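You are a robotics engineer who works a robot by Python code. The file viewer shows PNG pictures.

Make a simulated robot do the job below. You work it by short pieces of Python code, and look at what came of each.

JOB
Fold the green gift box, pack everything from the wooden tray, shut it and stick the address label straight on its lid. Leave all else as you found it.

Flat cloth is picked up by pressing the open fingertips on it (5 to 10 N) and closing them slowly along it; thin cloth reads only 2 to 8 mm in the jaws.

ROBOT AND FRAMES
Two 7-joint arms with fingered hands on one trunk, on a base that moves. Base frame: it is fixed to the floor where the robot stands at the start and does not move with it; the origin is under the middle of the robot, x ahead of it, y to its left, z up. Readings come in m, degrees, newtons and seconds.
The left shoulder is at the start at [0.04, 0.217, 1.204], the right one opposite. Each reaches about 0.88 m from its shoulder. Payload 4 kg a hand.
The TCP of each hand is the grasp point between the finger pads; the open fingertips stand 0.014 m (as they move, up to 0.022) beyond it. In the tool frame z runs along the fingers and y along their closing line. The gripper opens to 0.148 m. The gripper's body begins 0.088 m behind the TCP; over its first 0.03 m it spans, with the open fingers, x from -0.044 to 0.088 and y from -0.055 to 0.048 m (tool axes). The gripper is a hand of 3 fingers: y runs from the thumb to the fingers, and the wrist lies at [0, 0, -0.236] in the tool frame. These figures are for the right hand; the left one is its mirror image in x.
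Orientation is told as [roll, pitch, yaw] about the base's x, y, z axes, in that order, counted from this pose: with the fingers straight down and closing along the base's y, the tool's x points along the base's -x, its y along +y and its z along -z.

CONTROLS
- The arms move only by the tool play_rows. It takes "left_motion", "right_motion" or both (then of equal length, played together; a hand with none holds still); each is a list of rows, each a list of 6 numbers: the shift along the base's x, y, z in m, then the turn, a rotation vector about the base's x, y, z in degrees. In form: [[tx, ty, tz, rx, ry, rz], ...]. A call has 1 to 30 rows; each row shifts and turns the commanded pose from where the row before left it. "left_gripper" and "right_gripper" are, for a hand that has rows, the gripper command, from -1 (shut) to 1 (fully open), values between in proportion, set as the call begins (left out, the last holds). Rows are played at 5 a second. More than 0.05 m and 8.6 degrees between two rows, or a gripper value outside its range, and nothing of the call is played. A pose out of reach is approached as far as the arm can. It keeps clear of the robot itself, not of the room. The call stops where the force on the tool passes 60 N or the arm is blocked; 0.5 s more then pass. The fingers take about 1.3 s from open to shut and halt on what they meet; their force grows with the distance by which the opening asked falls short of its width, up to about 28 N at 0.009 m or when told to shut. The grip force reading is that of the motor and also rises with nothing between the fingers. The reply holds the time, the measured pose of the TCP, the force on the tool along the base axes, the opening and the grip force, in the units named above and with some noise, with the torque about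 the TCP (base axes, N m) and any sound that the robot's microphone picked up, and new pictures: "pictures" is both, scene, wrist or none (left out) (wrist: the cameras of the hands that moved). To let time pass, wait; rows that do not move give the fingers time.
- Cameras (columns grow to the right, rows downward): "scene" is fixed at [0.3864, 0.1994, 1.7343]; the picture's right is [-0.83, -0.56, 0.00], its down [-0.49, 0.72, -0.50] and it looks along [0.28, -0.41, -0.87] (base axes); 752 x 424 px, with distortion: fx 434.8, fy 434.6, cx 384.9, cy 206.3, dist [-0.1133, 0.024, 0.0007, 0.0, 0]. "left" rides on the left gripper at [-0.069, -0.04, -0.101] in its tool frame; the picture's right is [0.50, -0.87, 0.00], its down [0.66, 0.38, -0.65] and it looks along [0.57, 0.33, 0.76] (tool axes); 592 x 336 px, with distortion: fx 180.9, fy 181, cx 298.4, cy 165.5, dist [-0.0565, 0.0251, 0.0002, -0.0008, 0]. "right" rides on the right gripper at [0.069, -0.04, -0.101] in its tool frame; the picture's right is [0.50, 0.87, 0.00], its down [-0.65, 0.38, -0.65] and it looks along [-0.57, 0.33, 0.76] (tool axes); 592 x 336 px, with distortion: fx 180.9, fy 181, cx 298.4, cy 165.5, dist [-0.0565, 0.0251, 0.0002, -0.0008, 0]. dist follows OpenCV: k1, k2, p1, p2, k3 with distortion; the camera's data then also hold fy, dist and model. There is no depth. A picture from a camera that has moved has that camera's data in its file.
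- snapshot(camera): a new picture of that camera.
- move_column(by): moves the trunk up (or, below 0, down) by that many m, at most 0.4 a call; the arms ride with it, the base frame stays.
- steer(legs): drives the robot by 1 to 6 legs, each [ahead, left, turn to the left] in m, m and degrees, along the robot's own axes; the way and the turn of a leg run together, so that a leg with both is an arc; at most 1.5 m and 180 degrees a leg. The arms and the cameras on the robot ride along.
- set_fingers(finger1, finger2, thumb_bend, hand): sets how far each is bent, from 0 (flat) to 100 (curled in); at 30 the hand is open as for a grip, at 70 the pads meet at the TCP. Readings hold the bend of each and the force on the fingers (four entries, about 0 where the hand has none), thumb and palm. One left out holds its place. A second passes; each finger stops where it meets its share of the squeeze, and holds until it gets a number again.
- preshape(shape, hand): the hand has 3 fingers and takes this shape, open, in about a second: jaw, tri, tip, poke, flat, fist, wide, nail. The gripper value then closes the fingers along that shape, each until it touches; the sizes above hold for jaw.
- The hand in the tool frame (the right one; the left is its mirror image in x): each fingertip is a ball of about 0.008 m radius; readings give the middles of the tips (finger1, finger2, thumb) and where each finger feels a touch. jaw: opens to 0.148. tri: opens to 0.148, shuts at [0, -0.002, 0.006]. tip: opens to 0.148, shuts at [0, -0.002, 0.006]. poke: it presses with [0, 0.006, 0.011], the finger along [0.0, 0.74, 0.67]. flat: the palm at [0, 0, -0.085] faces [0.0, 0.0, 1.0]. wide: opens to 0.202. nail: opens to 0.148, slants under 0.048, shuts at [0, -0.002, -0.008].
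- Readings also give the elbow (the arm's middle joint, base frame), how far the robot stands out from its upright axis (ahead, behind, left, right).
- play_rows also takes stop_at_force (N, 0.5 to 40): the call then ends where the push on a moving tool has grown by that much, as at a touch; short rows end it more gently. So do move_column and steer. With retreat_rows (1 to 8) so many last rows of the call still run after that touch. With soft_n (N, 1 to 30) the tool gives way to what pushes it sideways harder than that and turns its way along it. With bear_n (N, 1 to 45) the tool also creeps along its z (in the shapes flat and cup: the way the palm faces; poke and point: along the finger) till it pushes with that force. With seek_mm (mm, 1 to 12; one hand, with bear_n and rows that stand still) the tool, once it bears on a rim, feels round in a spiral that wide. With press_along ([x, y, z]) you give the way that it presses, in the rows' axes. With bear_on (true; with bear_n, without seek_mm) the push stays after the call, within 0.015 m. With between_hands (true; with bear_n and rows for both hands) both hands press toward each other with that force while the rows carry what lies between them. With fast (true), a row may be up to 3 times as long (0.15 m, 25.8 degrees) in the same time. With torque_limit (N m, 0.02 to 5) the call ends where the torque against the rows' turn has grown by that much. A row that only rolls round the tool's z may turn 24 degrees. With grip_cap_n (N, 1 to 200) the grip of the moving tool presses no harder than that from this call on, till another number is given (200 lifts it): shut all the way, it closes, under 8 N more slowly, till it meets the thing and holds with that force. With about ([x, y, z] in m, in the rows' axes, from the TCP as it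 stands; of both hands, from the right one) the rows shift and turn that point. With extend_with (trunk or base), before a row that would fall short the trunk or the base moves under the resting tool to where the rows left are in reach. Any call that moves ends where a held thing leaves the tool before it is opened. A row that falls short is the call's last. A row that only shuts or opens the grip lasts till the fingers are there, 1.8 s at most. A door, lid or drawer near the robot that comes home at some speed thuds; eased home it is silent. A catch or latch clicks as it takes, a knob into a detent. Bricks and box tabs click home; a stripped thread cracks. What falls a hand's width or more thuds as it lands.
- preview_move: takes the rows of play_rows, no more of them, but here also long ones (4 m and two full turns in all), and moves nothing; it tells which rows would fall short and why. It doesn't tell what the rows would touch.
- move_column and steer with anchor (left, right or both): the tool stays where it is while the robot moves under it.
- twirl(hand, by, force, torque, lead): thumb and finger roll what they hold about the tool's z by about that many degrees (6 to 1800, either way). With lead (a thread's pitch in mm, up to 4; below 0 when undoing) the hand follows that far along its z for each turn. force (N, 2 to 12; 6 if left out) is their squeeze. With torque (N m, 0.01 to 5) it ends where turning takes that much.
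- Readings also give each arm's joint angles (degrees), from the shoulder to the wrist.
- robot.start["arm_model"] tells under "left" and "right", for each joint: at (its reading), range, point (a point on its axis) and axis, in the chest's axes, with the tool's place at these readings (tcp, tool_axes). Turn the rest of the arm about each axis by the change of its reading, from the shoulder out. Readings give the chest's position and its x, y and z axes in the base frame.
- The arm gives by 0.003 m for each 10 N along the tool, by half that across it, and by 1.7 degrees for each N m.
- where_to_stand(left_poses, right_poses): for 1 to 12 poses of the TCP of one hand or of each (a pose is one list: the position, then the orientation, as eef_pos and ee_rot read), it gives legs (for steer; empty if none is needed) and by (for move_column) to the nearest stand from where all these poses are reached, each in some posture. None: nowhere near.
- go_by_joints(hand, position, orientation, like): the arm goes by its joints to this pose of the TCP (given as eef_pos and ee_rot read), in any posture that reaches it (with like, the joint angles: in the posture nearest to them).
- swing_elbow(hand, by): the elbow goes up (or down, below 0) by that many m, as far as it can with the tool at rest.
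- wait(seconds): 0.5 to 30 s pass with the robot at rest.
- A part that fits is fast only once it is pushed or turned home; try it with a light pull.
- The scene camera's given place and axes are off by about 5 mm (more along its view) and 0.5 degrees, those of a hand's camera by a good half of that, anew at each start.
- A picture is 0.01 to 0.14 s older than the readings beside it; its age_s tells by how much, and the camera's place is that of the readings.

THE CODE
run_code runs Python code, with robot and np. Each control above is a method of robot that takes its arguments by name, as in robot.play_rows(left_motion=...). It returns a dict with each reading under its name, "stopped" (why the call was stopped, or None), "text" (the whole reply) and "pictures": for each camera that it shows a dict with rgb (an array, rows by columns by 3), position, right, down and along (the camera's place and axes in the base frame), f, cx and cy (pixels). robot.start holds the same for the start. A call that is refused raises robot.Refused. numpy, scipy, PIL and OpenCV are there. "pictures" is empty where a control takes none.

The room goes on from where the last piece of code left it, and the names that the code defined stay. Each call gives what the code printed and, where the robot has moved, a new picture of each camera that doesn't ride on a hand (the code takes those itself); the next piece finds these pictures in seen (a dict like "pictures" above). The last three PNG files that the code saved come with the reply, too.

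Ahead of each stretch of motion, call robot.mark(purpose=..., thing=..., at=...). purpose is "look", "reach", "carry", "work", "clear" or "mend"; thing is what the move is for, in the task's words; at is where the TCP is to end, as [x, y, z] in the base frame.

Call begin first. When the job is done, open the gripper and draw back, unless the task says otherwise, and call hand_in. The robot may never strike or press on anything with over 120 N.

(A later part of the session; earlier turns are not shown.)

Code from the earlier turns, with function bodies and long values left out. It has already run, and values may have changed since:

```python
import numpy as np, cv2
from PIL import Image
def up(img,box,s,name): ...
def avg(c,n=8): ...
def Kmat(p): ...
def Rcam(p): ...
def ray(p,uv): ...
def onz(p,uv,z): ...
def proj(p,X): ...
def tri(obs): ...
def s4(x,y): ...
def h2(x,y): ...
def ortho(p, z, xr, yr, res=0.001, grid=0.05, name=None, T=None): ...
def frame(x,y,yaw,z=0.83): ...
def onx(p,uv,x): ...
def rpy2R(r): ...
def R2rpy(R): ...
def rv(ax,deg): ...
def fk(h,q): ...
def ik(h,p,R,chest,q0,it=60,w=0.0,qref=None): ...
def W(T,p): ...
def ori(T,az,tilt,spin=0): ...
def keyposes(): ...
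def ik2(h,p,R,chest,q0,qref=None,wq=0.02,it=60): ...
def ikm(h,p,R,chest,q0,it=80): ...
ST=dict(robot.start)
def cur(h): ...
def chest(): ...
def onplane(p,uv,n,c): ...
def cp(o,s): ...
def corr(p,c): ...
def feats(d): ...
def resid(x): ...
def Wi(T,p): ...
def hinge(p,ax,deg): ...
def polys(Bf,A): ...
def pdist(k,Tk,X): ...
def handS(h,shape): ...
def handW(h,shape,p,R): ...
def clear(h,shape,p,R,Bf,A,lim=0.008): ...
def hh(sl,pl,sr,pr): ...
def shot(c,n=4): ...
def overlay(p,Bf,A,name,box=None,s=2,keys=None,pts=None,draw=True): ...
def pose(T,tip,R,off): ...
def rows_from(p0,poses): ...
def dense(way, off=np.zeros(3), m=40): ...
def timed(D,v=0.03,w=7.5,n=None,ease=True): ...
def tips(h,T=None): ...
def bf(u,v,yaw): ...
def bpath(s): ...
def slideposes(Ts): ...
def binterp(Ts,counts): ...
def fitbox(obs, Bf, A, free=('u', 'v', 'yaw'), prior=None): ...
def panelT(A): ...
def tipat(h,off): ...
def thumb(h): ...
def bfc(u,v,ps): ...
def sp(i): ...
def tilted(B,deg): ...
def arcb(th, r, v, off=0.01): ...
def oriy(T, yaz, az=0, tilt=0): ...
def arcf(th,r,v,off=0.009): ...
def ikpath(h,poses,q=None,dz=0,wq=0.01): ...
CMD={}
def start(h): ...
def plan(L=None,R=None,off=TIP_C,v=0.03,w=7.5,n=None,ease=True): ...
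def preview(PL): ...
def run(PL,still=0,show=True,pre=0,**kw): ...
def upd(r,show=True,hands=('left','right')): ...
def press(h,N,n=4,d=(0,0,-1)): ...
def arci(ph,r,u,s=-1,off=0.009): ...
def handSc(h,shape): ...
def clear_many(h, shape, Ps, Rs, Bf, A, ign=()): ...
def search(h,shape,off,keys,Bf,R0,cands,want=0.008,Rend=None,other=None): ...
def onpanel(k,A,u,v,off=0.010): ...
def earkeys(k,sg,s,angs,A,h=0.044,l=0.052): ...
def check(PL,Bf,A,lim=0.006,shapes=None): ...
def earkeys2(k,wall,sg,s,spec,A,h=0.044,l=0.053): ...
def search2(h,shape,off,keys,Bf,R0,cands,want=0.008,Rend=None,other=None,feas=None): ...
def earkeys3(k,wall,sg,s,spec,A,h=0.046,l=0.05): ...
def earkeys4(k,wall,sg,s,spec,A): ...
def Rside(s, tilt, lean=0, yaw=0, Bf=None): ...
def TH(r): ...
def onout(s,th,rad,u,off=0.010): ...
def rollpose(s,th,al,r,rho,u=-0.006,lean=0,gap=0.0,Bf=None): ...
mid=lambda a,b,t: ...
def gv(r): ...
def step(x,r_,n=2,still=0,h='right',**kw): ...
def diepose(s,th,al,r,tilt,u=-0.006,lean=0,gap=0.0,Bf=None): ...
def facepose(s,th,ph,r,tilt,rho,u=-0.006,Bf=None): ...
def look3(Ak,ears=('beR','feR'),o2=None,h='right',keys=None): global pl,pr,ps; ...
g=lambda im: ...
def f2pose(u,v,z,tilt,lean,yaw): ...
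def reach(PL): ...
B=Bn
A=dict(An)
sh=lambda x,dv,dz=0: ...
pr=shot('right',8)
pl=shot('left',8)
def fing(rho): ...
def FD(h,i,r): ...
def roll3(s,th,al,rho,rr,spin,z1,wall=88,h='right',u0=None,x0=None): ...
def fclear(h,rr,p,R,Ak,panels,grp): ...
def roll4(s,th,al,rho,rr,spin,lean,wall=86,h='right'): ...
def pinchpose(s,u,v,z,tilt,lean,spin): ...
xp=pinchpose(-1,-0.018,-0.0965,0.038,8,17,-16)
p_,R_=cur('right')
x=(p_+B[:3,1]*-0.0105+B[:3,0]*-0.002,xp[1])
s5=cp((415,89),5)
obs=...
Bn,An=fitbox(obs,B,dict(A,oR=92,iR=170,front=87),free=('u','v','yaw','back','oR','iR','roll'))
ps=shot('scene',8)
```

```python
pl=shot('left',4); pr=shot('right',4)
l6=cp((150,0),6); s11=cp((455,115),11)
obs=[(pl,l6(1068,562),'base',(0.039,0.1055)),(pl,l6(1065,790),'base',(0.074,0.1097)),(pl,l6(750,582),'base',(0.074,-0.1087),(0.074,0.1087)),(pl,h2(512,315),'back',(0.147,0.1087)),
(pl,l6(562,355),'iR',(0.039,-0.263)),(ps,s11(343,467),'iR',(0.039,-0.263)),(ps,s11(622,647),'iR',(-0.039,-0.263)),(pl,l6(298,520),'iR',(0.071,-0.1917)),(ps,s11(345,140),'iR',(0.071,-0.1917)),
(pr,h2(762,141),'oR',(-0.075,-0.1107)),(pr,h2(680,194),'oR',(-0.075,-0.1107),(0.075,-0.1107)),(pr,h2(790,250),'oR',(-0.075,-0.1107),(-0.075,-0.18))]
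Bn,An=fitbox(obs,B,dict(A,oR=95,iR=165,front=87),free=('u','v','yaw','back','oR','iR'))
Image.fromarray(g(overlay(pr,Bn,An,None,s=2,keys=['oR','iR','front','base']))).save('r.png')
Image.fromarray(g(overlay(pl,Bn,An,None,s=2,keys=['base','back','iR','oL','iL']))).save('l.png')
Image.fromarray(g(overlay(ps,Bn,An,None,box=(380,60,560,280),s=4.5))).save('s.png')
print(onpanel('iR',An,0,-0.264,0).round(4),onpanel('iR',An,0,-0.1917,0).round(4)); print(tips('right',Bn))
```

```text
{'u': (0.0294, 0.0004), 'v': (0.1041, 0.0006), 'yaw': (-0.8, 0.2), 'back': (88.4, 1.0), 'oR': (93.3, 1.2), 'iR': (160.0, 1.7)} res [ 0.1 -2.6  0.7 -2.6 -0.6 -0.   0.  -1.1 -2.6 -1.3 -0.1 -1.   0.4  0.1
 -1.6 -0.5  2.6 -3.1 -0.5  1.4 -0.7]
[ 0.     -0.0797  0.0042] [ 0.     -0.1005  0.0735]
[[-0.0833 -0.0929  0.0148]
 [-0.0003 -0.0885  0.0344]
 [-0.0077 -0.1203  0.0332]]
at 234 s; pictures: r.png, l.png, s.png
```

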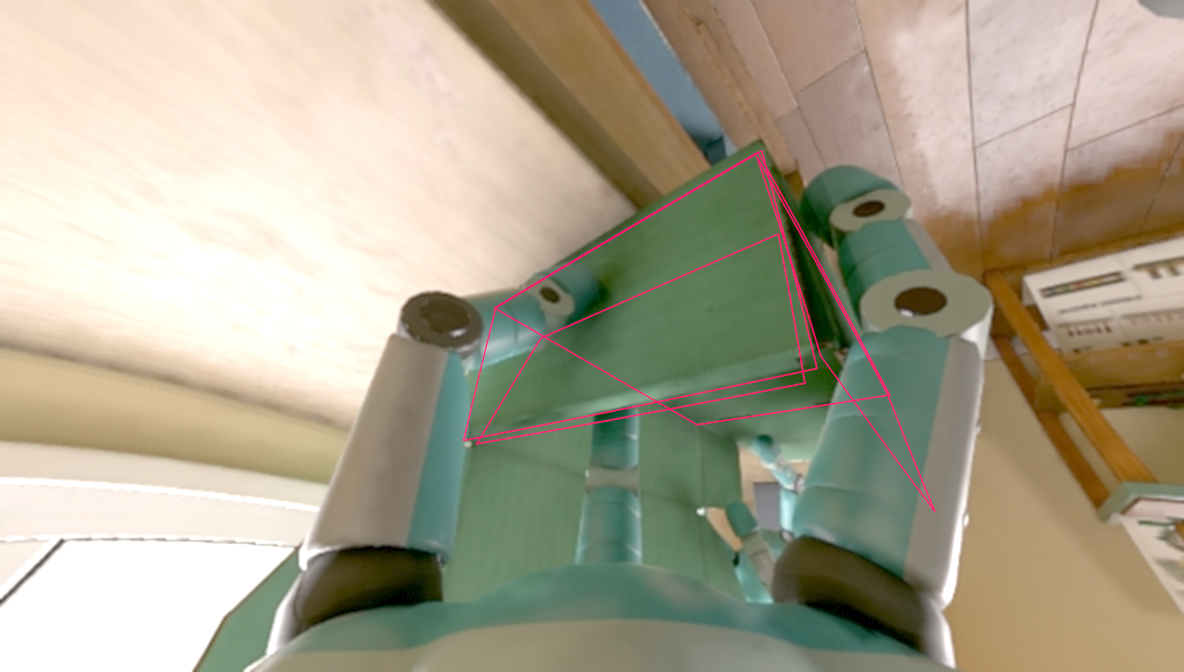

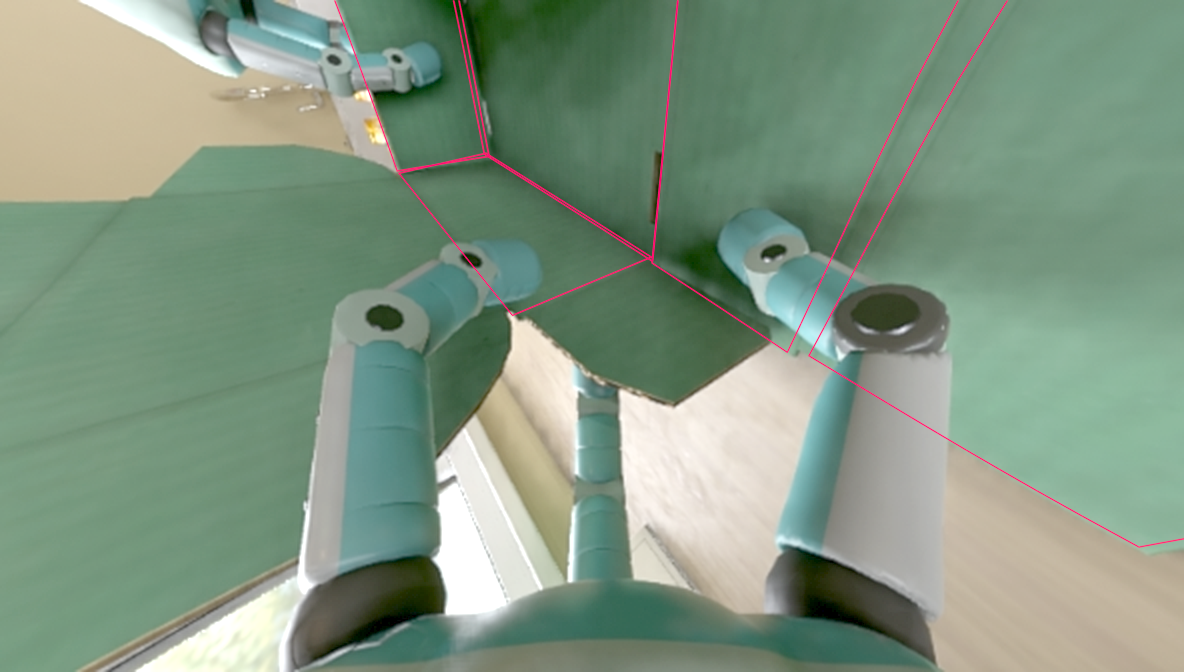

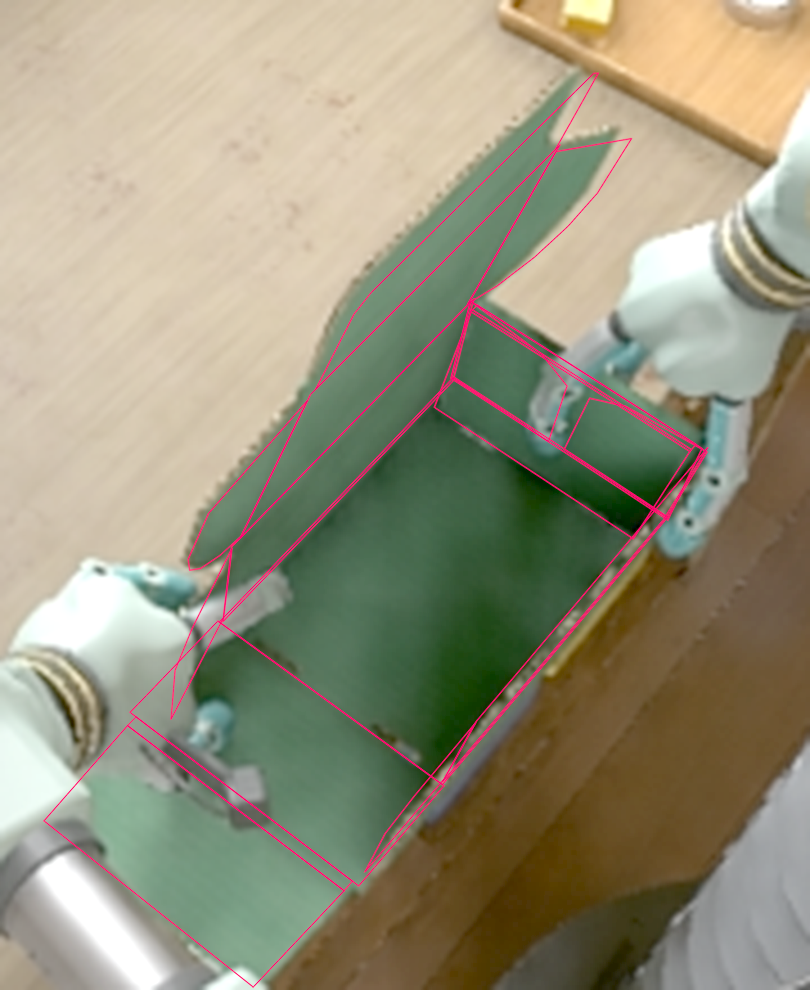

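```python
def tri2(pairs):
    M=np.zeros((3,3)); b=np.zeros(3)
    for p,uv in pairs:
        d=ray(p,uv); d=d/np.linalg.norm(d); P_=np.eye(3)-np.outer(d,d); M+=P_; b+=P_@np.array(p['position'])
    X=np.linalg.solve(M,b); return X,[round(float(np.linalg.norm(np.cross(X-np.array(p['position']),ray(p,uv)/np.linalg.norm(ray(p,uv)))))*1000,1) for p,uv in pairs]
for nm,a,b in [('tab',(562,355),(343,467)),('spine',(298,520),(345,140)),('corner',(578,480),(250,392)),('f2',(375,195),(517,478))]:
    X,e=tri2([(pl,l6(*a)),(ps,s11(*b))]); print(nm,Wi(Bn,X).round(4),e)
p_,R_=cur('right'); pts=[p_+R_@np.array(t) for t in ST['right_fingertips']]
ps=shot('scene',10)
Image.fromarray(g(overlay(ps,Bn,An,None,box=(455,115,545,195),s=11,keys=['base'],pts=pts))).save('s.png')
Image.fromarray(g(overlay(pl,Bn,An,None,box=(160,0,280,100),s=9,draw=False,pts=pts))).save('l.png')
Image.fromarray(g(overlay(pr,Bn,An,None,box=(350,60,450,220),s=7,draw=False))).save('r.png')
```

```text
tab [ 0.0398 -0.0827  0.0009] [2.0, 2.0]
spine [ 0.0727 -0.1068  0.0717] [2.1, 2.1]
corner [ 0.0694 -0.0845  0.0023] [3.0, 3.0]
f2 [ 0.0015 -0.0816  0.0361] [4.4, 4.4]
at 234 s; pictures: s.png, l.png, r.png
```

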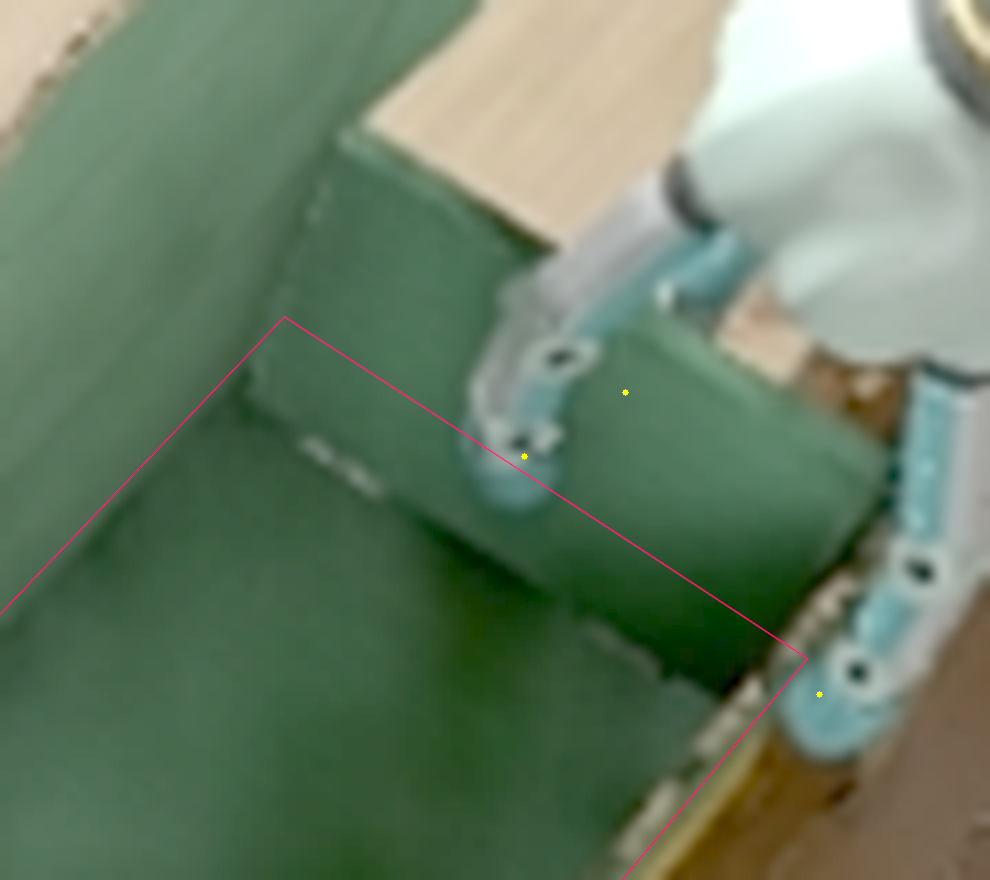

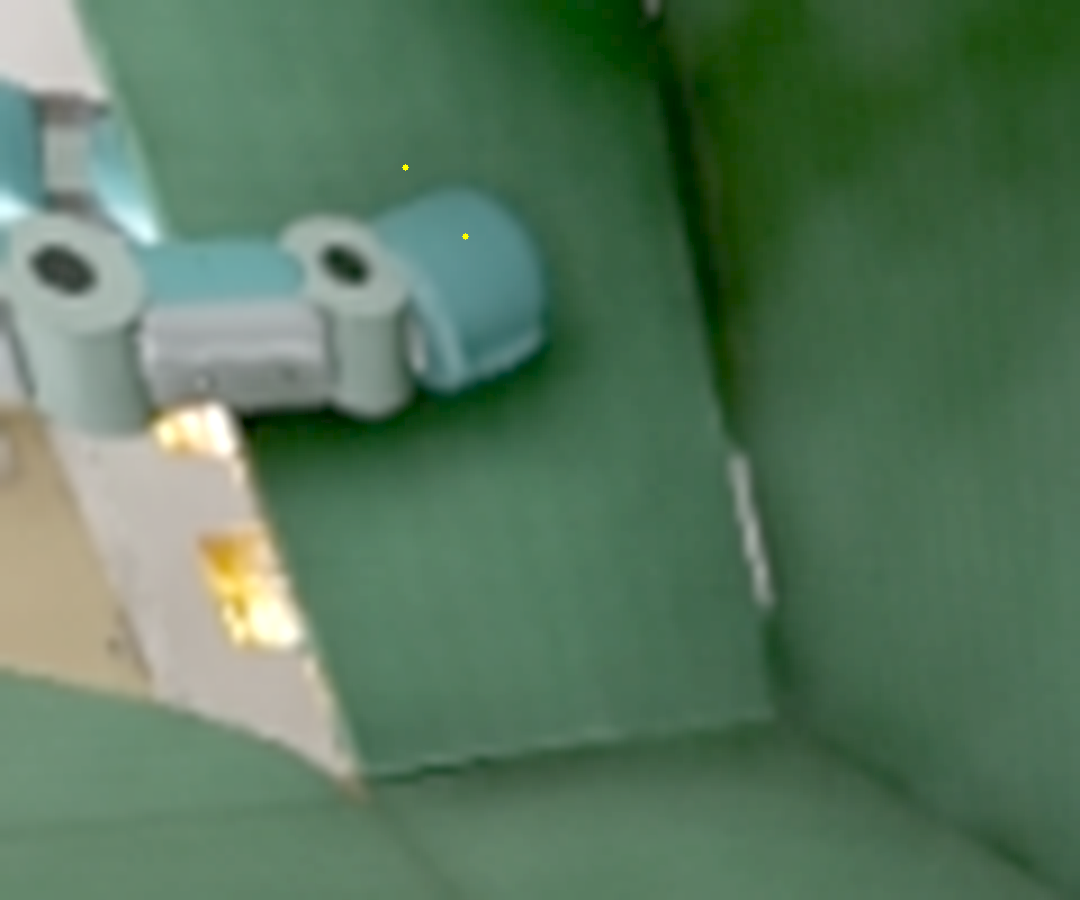

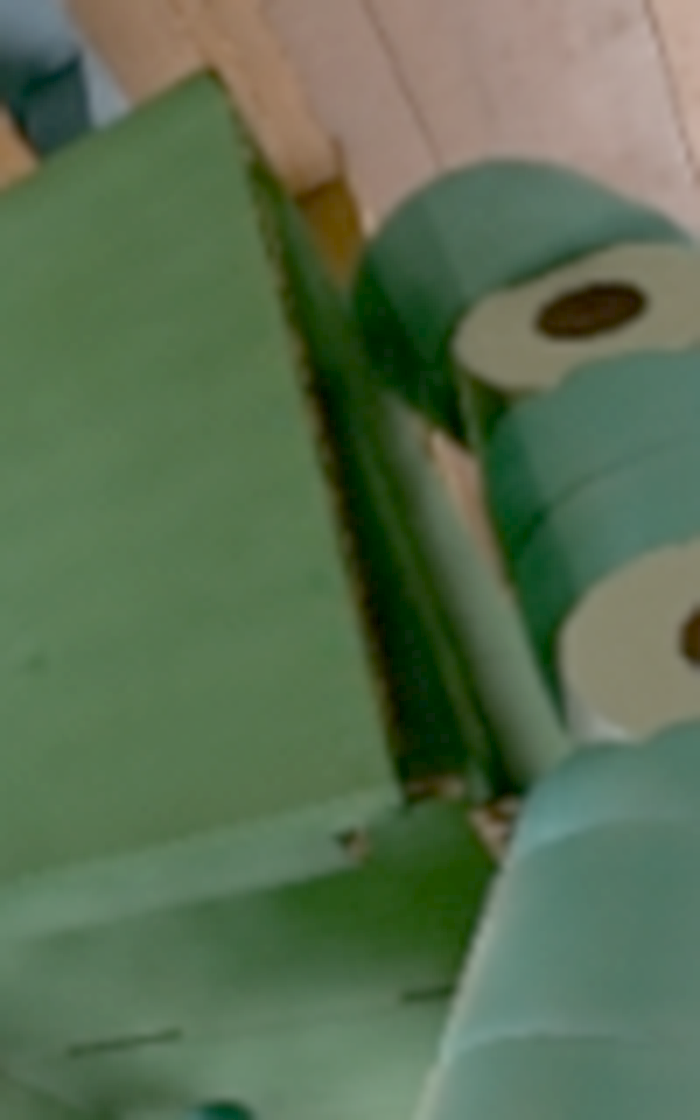

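```python
B=Bn; A.update(An)
r=upd(robot.set_fingers(thumb_bend=76,hand='right'),hands=('left','right')); print(ST['right_bend'],ST['right_fingertips'],ST['right_grasp_force']); print(tips('right',B))
def zoom():
    global ps,pl,pr
    ps=shot('scene',8); pl=shot('left',4); pr=shot('right',3)
    Image.fromarray(g(overlay(ps,B,A,None,box=(455,115,545,195),s=11,keys=['base']))).save('s.png')
    Image.fromarray(g(overlay(pl,B,A,None,box=(150,0,400,160),s=4.5,keys=['base']))).save('l.png')
    Image.fromarray(g(overlay(pr,B,A,None,s=2,keys=['oR']))).save('r.png')
zoom()
```

```text
t 235.7 stopped: None
  left tbl [0.0946 0.2431 0.0503] F [0.4, -1.2, 2.8] gap 0.0632 ff [0.1, 0.2, 0.0, 0.0, 2.6, 0.0] q [ 27  40 -33  75 130 -90 -32]
  right tbl [ 0.0168 -0.0061  0.0384] F [-0.2, -1.2, 1.8] gap 0.0659 ff [3.1, 12.2, 0.1, 0.1, 13.9, 0.1] q [   7    0  -29  120   55 -137  -24]
  > left_mean force: [0.38, -0.24, 2.6]
  > left_touch: [-, -, [0.004, -0.0612, 0.0091]]
  > right_mean force: [-0.78, -1.63, 2.42]
  > right_touch: [[0.0615, 0.0342, 0.0078], [-0.0136, 0.0136, 0.0116], [-0.0011, -0.0042, 0.0059]]
[33.0, 60.0, 69.0] [[0.0667, 0.0367, 0.0062], [-0.0161, 0.0191, 0.0106], [0.0004, -0.0077, 0.0063]] 14.6
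[[-0.0814 -0.0941  0.0136]
 [ 0.0004 -0.086   0.0345]
 [-0.0071 -0.1168  0.0318]]
at 236 s; pictures: scene, s.png, l.png, r.png
```

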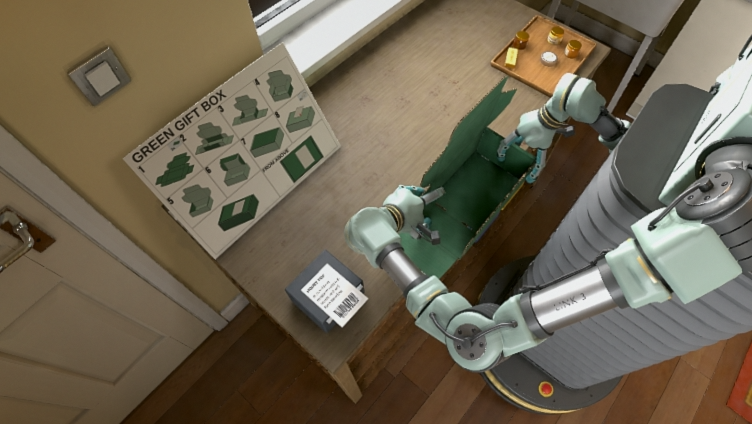

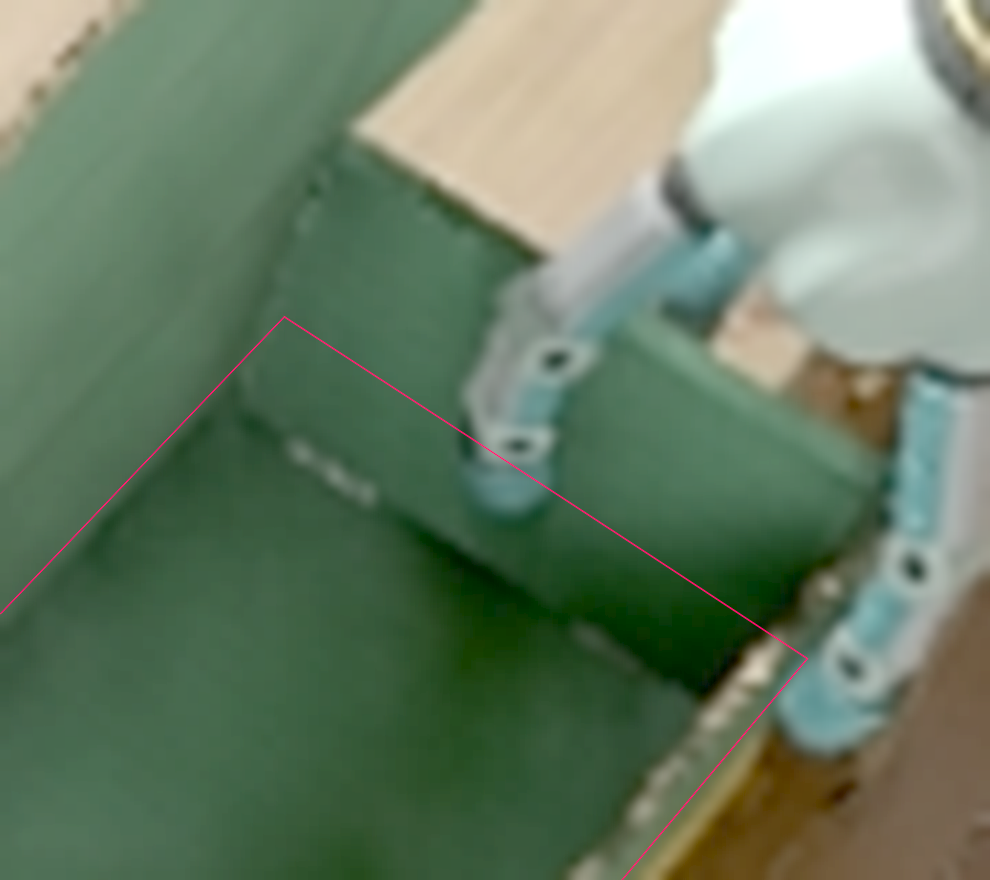

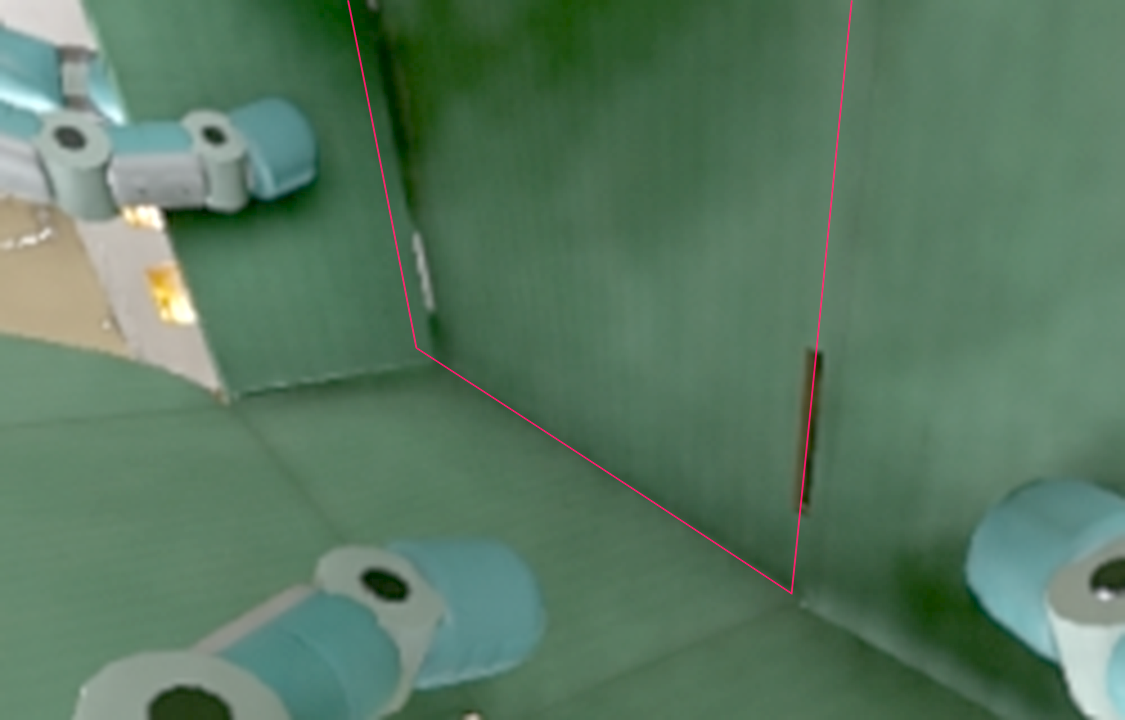

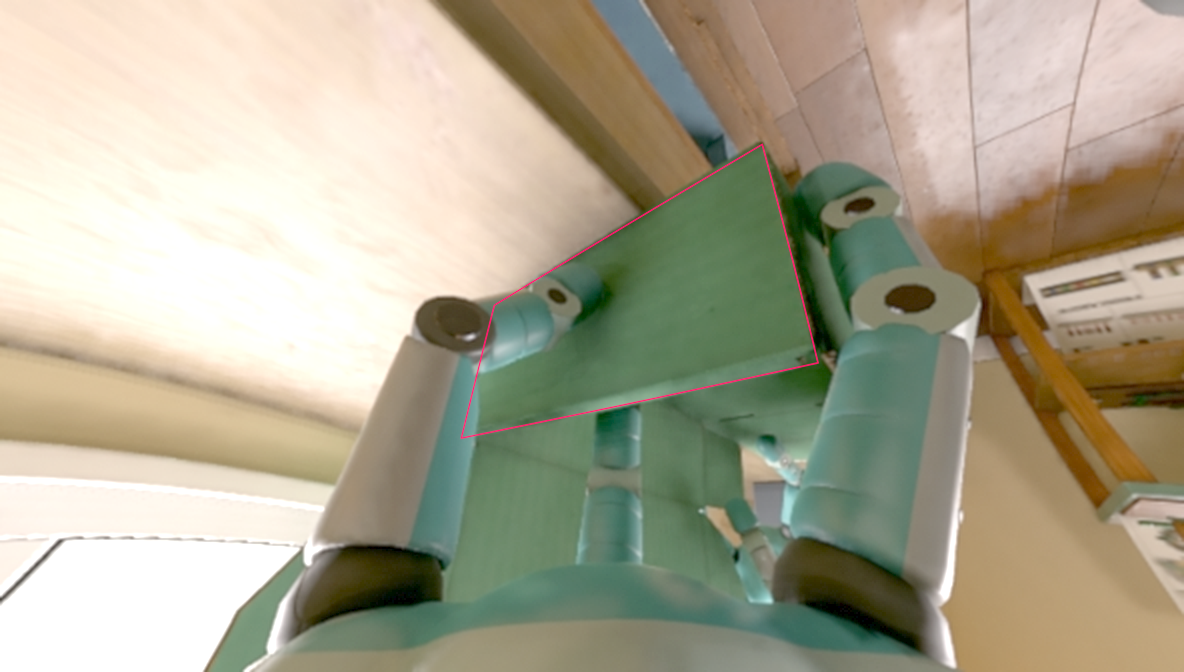

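```python
import inspect, time
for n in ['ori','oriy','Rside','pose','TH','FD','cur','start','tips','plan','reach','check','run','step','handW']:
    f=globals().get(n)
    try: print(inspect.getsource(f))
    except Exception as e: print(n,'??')
look3(A)
print({k:ST[k] for k in ST if k not in('text',)})
```

```text
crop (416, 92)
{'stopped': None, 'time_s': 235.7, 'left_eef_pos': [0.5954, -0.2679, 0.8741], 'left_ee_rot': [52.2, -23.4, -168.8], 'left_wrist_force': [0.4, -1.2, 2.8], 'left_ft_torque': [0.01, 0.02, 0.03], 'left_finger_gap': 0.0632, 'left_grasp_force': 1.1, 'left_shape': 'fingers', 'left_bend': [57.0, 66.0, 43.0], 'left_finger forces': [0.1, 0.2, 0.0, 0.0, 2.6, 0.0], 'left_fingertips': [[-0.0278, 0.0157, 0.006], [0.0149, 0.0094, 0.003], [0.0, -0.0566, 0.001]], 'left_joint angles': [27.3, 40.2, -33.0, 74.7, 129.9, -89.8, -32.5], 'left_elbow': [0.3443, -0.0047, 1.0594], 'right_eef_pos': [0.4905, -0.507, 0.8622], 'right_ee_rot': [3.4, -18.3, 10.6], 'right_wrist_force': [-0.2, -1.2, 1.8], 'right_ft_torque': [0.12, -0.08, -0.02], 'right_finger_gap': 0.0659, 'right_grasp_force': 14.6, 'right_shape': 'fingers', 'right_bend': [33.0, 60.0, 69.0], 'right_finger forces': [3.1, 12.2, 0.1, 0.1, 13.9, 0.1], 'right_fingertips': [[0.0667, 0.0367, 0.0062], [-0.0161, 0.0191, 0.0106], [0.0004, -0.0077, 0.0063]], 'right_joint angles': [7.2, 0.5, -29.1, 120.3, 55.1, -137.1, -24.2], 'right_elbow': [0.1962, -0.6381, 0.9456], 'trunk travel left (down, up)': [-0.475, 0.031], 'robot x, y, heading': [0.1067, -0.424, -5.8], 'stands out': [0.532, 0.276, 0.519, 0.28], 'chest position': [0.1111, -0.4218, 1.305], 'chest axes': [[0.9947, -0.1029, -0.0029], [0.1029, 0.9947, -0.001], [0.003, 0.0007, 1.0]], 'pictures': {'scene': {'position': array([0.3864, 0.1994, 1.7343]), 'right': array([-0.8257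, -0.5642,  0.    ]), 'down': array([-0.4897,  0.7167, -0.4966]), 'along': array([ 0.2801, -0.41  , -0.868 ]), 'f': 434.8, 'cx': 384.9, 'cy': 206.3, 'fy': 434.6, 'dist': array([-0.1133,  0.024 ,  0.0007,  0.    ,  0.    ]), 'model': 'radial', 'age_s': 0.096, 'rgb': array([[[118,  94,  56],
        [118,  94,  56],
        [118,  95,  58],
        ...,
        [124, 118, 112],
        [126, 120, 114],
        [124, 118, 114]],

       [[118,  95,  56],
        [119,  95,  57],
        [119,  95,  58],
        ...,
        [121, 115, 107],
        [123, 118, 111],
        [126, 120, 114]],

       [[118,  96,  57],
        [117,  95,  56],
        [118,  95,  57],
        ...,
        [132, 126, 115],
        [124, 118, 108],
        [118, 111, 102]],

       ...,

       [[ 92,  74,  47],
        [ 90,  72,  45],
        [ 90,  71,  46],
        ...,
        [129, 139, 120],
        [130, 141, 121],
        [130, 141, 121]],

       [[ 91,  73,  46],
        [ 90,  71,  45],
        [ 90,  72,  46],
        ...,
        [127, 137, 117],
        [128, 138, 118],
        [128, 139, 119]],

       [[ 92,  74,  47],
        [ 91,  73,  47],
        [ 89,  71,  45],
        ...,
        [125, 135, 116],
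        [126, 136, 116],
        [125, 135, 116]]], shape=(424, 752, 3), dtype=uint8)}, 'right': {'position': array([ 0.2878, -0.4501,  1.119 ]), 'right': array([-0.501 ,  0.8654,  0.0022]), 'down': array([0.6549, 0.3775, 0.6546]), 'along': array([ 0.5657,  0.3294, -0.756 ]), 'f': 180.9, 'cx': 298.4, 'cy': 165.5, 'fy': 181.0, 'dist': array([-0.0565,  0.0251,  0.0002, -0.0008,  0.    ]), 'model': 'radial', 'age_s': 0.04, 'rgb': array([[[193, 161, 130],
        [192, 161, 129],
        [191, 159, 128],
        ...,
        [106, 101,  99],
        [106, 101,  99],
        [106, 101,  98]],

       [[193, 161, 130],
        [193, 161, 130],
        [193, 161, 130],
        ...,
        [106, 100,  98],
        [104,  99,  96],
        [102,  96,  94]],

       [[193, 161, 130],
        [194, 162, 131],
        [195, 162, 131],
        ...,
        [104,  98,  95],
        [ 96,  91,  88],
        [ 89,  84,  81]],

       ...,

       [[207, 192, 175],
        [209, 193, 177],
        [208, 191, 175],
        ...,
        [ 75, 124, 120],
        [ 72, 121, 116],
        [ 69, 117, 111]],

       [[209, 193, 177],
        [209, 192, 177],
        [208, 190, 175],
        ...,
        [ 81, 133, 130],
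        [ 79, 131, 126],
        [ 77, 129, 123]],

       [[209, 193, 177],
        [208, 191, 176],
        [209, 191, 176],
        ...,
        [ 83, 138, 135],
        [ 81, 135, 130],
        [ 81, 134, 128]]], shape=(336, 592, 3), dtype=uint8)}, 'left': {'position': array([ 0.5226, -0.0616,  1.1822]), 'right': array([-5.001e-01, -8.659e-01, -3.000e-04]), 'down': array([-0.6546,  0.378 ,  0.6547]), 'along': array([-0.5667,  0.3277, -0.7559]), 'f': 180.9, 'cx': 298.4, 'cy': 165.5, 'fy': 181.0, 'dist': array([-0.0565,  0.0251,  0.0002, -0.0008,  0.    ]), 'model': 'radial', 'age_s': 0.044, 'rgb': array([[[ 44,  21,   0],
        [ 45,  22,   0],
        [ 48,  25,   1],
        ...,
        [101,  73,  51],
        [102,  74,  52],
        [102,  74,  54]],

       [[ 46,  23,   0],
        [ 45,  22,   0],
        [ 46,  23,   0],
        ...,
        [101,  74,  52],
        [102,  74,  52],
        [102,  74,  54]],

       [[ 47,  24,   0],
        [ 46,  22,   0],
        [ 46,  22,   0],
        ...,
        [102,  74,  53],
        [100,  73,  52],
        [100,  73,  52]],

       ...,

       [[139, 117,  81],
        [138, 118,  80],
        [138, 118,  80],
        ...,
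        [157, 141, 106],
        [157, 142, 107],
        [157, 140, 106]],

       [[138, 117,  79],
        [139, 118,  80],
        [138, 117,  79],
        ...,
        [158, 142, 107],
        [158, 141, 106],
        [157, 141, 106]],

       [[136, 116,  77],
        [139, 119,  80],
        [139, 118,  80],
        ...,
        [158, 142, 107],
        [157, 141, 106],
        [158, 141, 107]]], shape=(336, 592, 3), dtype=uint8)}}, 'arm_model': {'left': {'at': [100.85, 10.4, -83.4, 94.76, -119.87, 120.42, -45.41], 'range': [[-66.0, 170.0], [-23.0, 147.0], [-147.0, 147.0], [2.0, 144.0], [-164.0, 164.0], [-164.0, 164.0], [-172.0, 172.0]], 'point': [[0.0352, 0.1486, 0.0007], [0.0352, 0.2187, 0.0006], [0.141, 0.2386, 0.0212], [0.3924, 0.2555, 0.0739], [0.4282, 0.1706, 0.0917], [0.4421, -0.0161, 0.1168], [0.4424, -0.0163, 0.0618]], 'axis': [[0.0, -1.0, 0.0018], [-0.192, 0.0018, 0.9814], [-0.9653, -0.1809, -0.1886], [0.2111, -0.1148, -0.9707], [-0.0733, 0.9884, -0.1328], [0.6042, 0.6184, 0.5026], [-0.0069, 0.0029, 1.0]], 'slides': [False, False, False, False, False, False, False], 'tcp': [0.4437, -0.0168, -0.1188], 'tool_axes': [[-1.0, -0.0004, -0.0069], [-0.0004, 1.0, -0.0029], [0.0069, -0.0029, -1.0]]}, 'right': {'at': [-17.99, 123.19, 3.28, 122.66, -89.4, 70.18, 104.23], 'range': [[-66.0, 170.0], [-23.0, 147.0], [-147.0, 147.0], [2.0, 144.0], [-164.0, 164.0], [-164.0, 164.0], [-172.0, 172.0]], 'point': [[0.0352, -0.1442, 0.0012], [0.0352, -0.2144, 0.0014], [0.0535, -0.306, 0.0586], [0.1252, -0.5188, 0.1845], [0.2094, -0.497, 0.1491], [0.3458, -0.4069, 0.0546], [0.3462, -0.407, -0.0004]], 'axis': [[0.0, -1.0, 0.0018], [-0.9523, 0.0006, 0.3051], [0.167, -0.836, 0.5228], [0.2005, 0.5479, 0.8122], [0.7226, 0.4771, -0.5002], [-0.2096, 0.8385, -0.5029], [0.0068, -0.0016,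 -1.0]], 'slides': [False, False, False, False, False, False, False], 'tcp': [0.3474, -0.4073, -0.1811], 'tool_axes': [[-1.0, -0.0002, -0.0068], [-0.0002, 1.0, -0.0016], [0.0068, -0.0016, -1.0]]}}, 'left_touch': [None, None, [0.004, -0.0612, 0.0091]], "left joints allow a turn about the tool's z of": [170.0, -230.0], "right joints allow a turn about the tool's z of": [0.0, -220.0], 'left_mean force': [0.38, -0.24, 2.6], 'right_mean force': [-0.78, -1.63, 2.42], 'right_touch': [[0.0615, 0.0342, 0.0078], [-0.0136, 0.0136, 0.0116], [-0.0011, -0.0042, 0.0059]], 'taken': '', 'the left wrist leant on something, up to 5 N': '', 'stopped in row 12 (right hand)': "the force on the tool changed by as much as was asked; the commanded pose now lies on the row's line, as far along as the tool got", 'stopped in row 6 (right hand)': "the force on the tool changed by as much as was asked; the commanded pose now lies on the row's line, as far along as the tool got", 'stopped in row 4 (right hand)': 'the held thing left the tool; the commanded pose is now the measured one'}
at 236 s; pictures: s.png, r.png, l.png
```

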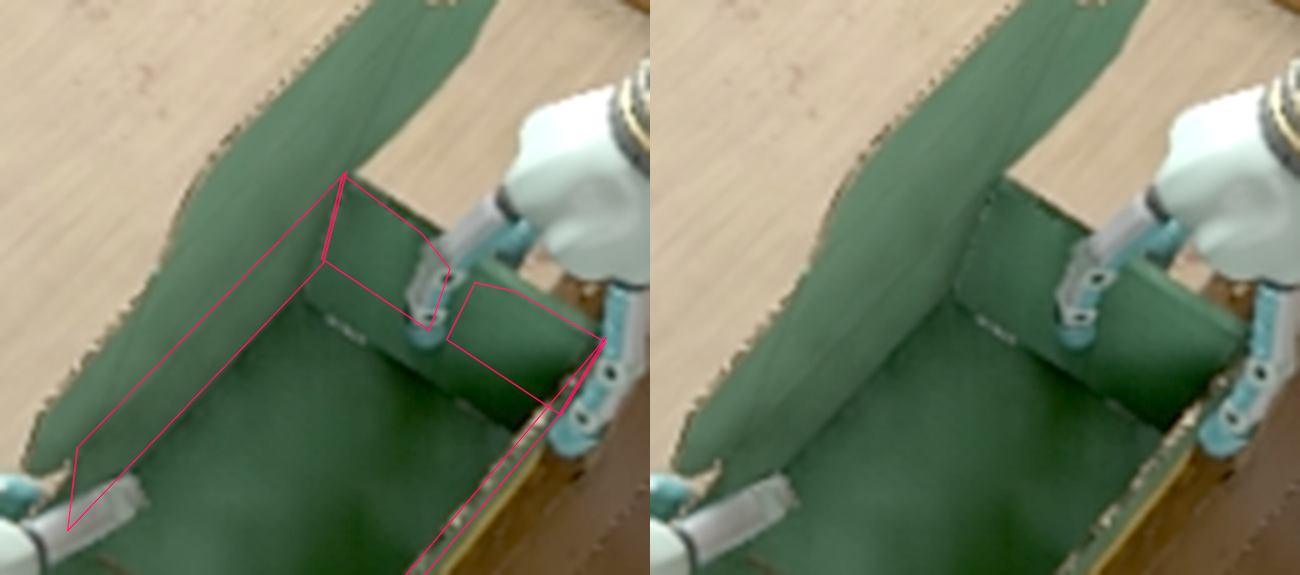

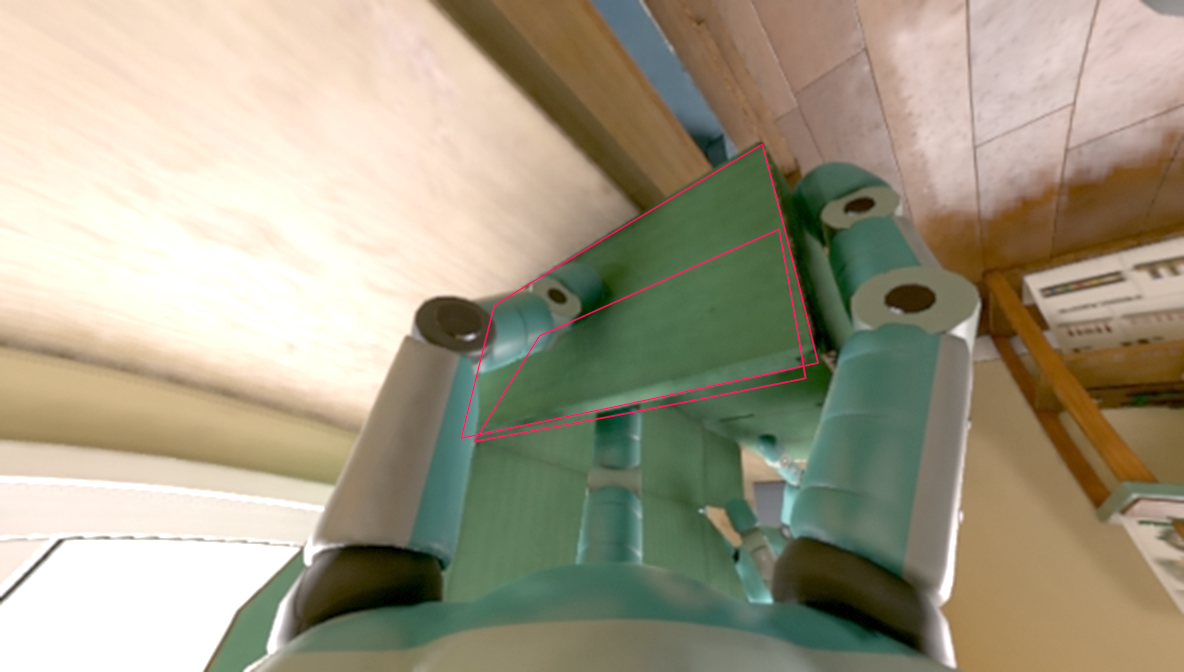

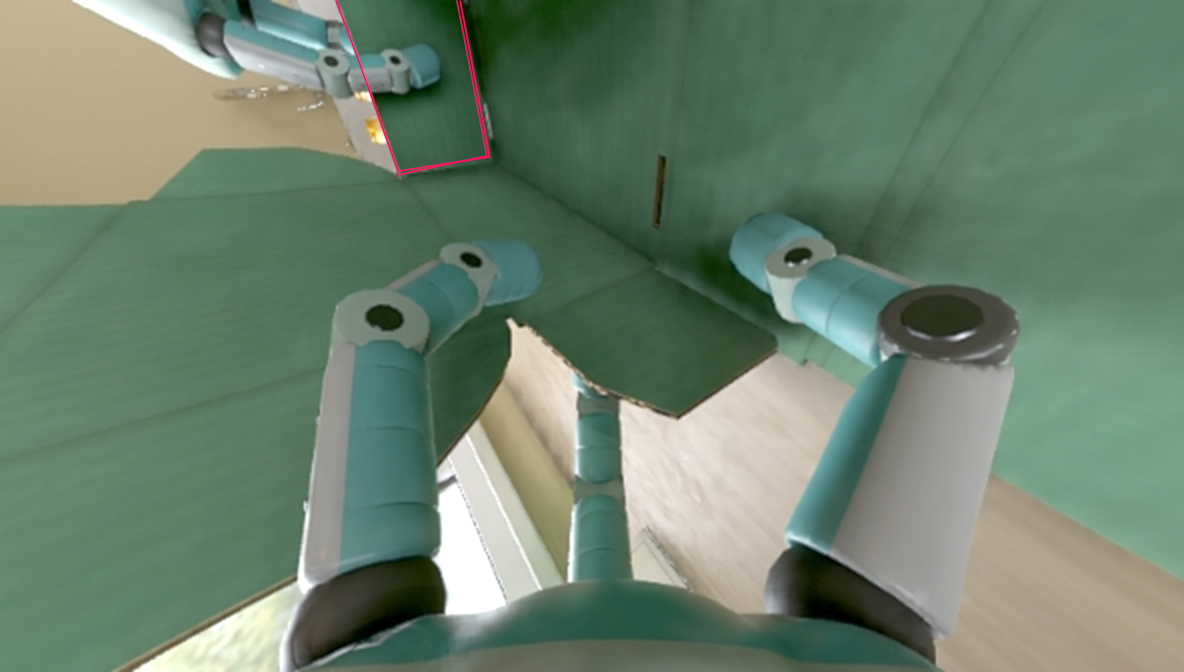

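```python
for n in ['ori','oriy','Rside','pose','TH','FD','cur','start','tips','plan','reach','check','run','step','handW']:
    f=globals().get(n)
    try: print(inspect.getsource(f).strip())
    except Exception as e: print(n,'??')
ST.pop('pictures',None); ST.pop('arm_model',None)
```

```text
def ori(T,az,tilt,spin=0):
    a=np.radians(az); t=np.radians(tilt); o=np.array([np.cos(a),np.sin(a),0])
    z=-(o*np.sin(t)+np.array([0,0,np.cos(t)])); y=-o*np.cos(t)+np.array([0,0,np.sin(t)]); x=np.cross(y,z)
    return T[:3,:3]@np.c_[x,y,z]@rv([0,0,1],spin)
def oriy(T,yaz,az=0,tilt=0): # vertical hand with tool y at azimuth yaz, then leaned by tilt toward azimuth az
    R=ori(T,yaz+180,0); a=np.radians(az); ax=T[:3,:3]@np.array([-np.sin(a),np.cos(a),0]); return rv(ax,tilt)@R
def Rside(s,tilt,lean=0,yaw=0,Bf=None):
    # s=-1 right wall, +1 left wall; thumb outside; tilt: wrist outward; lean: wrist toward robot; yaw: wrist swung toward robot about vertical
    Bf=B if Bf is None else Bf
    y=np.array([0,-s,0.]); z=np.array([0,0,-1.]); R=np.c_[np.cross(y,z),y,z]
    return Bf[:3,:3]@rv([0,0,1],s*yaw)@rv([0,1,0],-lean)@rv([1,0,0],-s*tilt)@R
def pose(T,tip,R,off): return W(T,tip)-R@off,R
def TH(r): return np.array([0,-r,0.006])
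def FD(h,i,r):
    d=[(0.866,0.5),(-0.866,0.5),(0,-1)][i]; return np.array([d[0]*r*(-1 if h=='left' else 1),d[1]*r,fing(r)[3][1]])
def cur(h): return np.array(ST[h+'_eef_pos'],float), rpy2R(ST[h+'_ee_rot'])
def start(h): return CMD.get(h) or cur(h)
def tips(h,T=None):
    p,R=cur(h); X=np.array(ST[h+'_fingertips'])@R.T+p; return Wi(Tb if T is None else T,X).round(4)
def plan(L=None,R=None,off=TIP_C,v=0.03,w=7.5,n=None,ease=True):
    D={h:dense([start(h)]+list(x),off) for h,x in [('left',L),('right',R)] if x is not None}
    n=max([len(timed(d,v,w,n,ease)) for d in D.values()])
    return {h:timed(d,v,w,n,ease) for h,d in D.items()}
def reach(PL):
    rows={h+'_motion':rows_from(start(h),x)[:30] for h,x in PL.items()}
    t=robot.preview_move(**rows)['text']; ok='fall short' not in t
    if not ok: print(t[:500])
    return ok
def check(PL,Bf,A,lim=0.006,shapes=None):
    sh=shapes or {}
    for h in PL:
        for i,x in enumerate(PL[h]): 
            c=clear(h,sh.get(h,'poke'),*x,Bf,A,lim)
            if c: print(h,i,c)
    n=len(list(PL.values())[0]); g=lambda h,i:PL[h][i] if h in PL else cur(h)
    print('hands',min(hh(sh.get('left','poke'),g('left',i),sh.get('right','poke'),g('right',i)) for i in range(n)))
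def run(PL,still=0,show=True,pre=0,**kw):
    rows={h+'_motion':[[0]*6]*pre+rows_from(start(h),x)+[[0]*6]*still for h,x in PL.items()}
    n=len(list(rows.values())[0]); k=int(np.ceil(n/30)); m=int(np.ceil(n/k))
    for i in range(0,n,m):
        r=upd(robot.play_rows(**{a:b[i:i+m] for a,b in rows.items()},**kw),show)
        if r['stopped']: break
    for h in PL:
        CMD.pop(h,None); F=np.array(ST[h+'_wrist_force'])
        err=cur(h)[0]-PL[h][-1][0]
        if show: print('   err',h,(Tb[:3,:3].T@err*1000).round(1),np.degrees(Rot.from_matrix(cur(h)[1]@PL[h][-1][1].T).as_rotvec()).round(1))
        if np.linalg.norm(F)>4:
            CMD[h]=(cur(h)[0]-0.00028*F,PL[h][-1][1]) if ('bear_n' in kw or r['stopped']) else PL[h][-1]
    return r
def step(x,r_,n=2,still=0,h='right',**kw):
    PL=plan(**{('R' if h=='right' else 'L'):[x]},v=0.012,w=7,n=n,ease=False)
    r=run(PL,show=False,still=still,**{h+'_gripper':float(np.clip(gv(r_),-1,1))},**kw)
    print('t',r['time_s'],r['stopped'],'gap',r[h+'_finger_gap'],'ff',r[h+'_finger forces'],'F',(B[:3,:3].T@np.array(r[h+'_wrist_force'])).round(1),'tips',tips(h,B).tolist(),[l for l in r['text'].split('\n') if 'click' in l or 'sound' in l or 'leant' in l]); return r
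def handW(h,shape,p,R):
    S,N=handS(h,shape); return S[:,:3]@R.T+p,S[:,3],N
at 236 s; pictures: none, as the robot has not moved
```

```python
ps=shot('scene',12); pl=shot('left',8); pr=shot('right',6)
Image.fromarray(g(overlay(ps,B,A,None,box=(465,115,545,190),s=12,draw=False))).save('s.png')
Image.fromarray(g(overlay(pl,B,A,None,box=(170,0,290,100),s=9,draw=False))).save('l.png')
Image.fromarray(g(overlay(pr,B,A,None,box=(220,60,450,240),s=5,draw=False))).save('r.png')
print(tips('right',B),tips('left',B))
```

```text
[[-0.0814 -0.0941  0.0136]
 [ 0.0004 -0.086   0.0345]
 [-0.0071 -0.1168  0.0318]] [[0.0468 0.1194 0.0693]
 [0.0808 0.1373 0.0495]
 [0.0354 0.1665 0.0087]]
at 236 s; pictures: s.png, l.png, r.png
```

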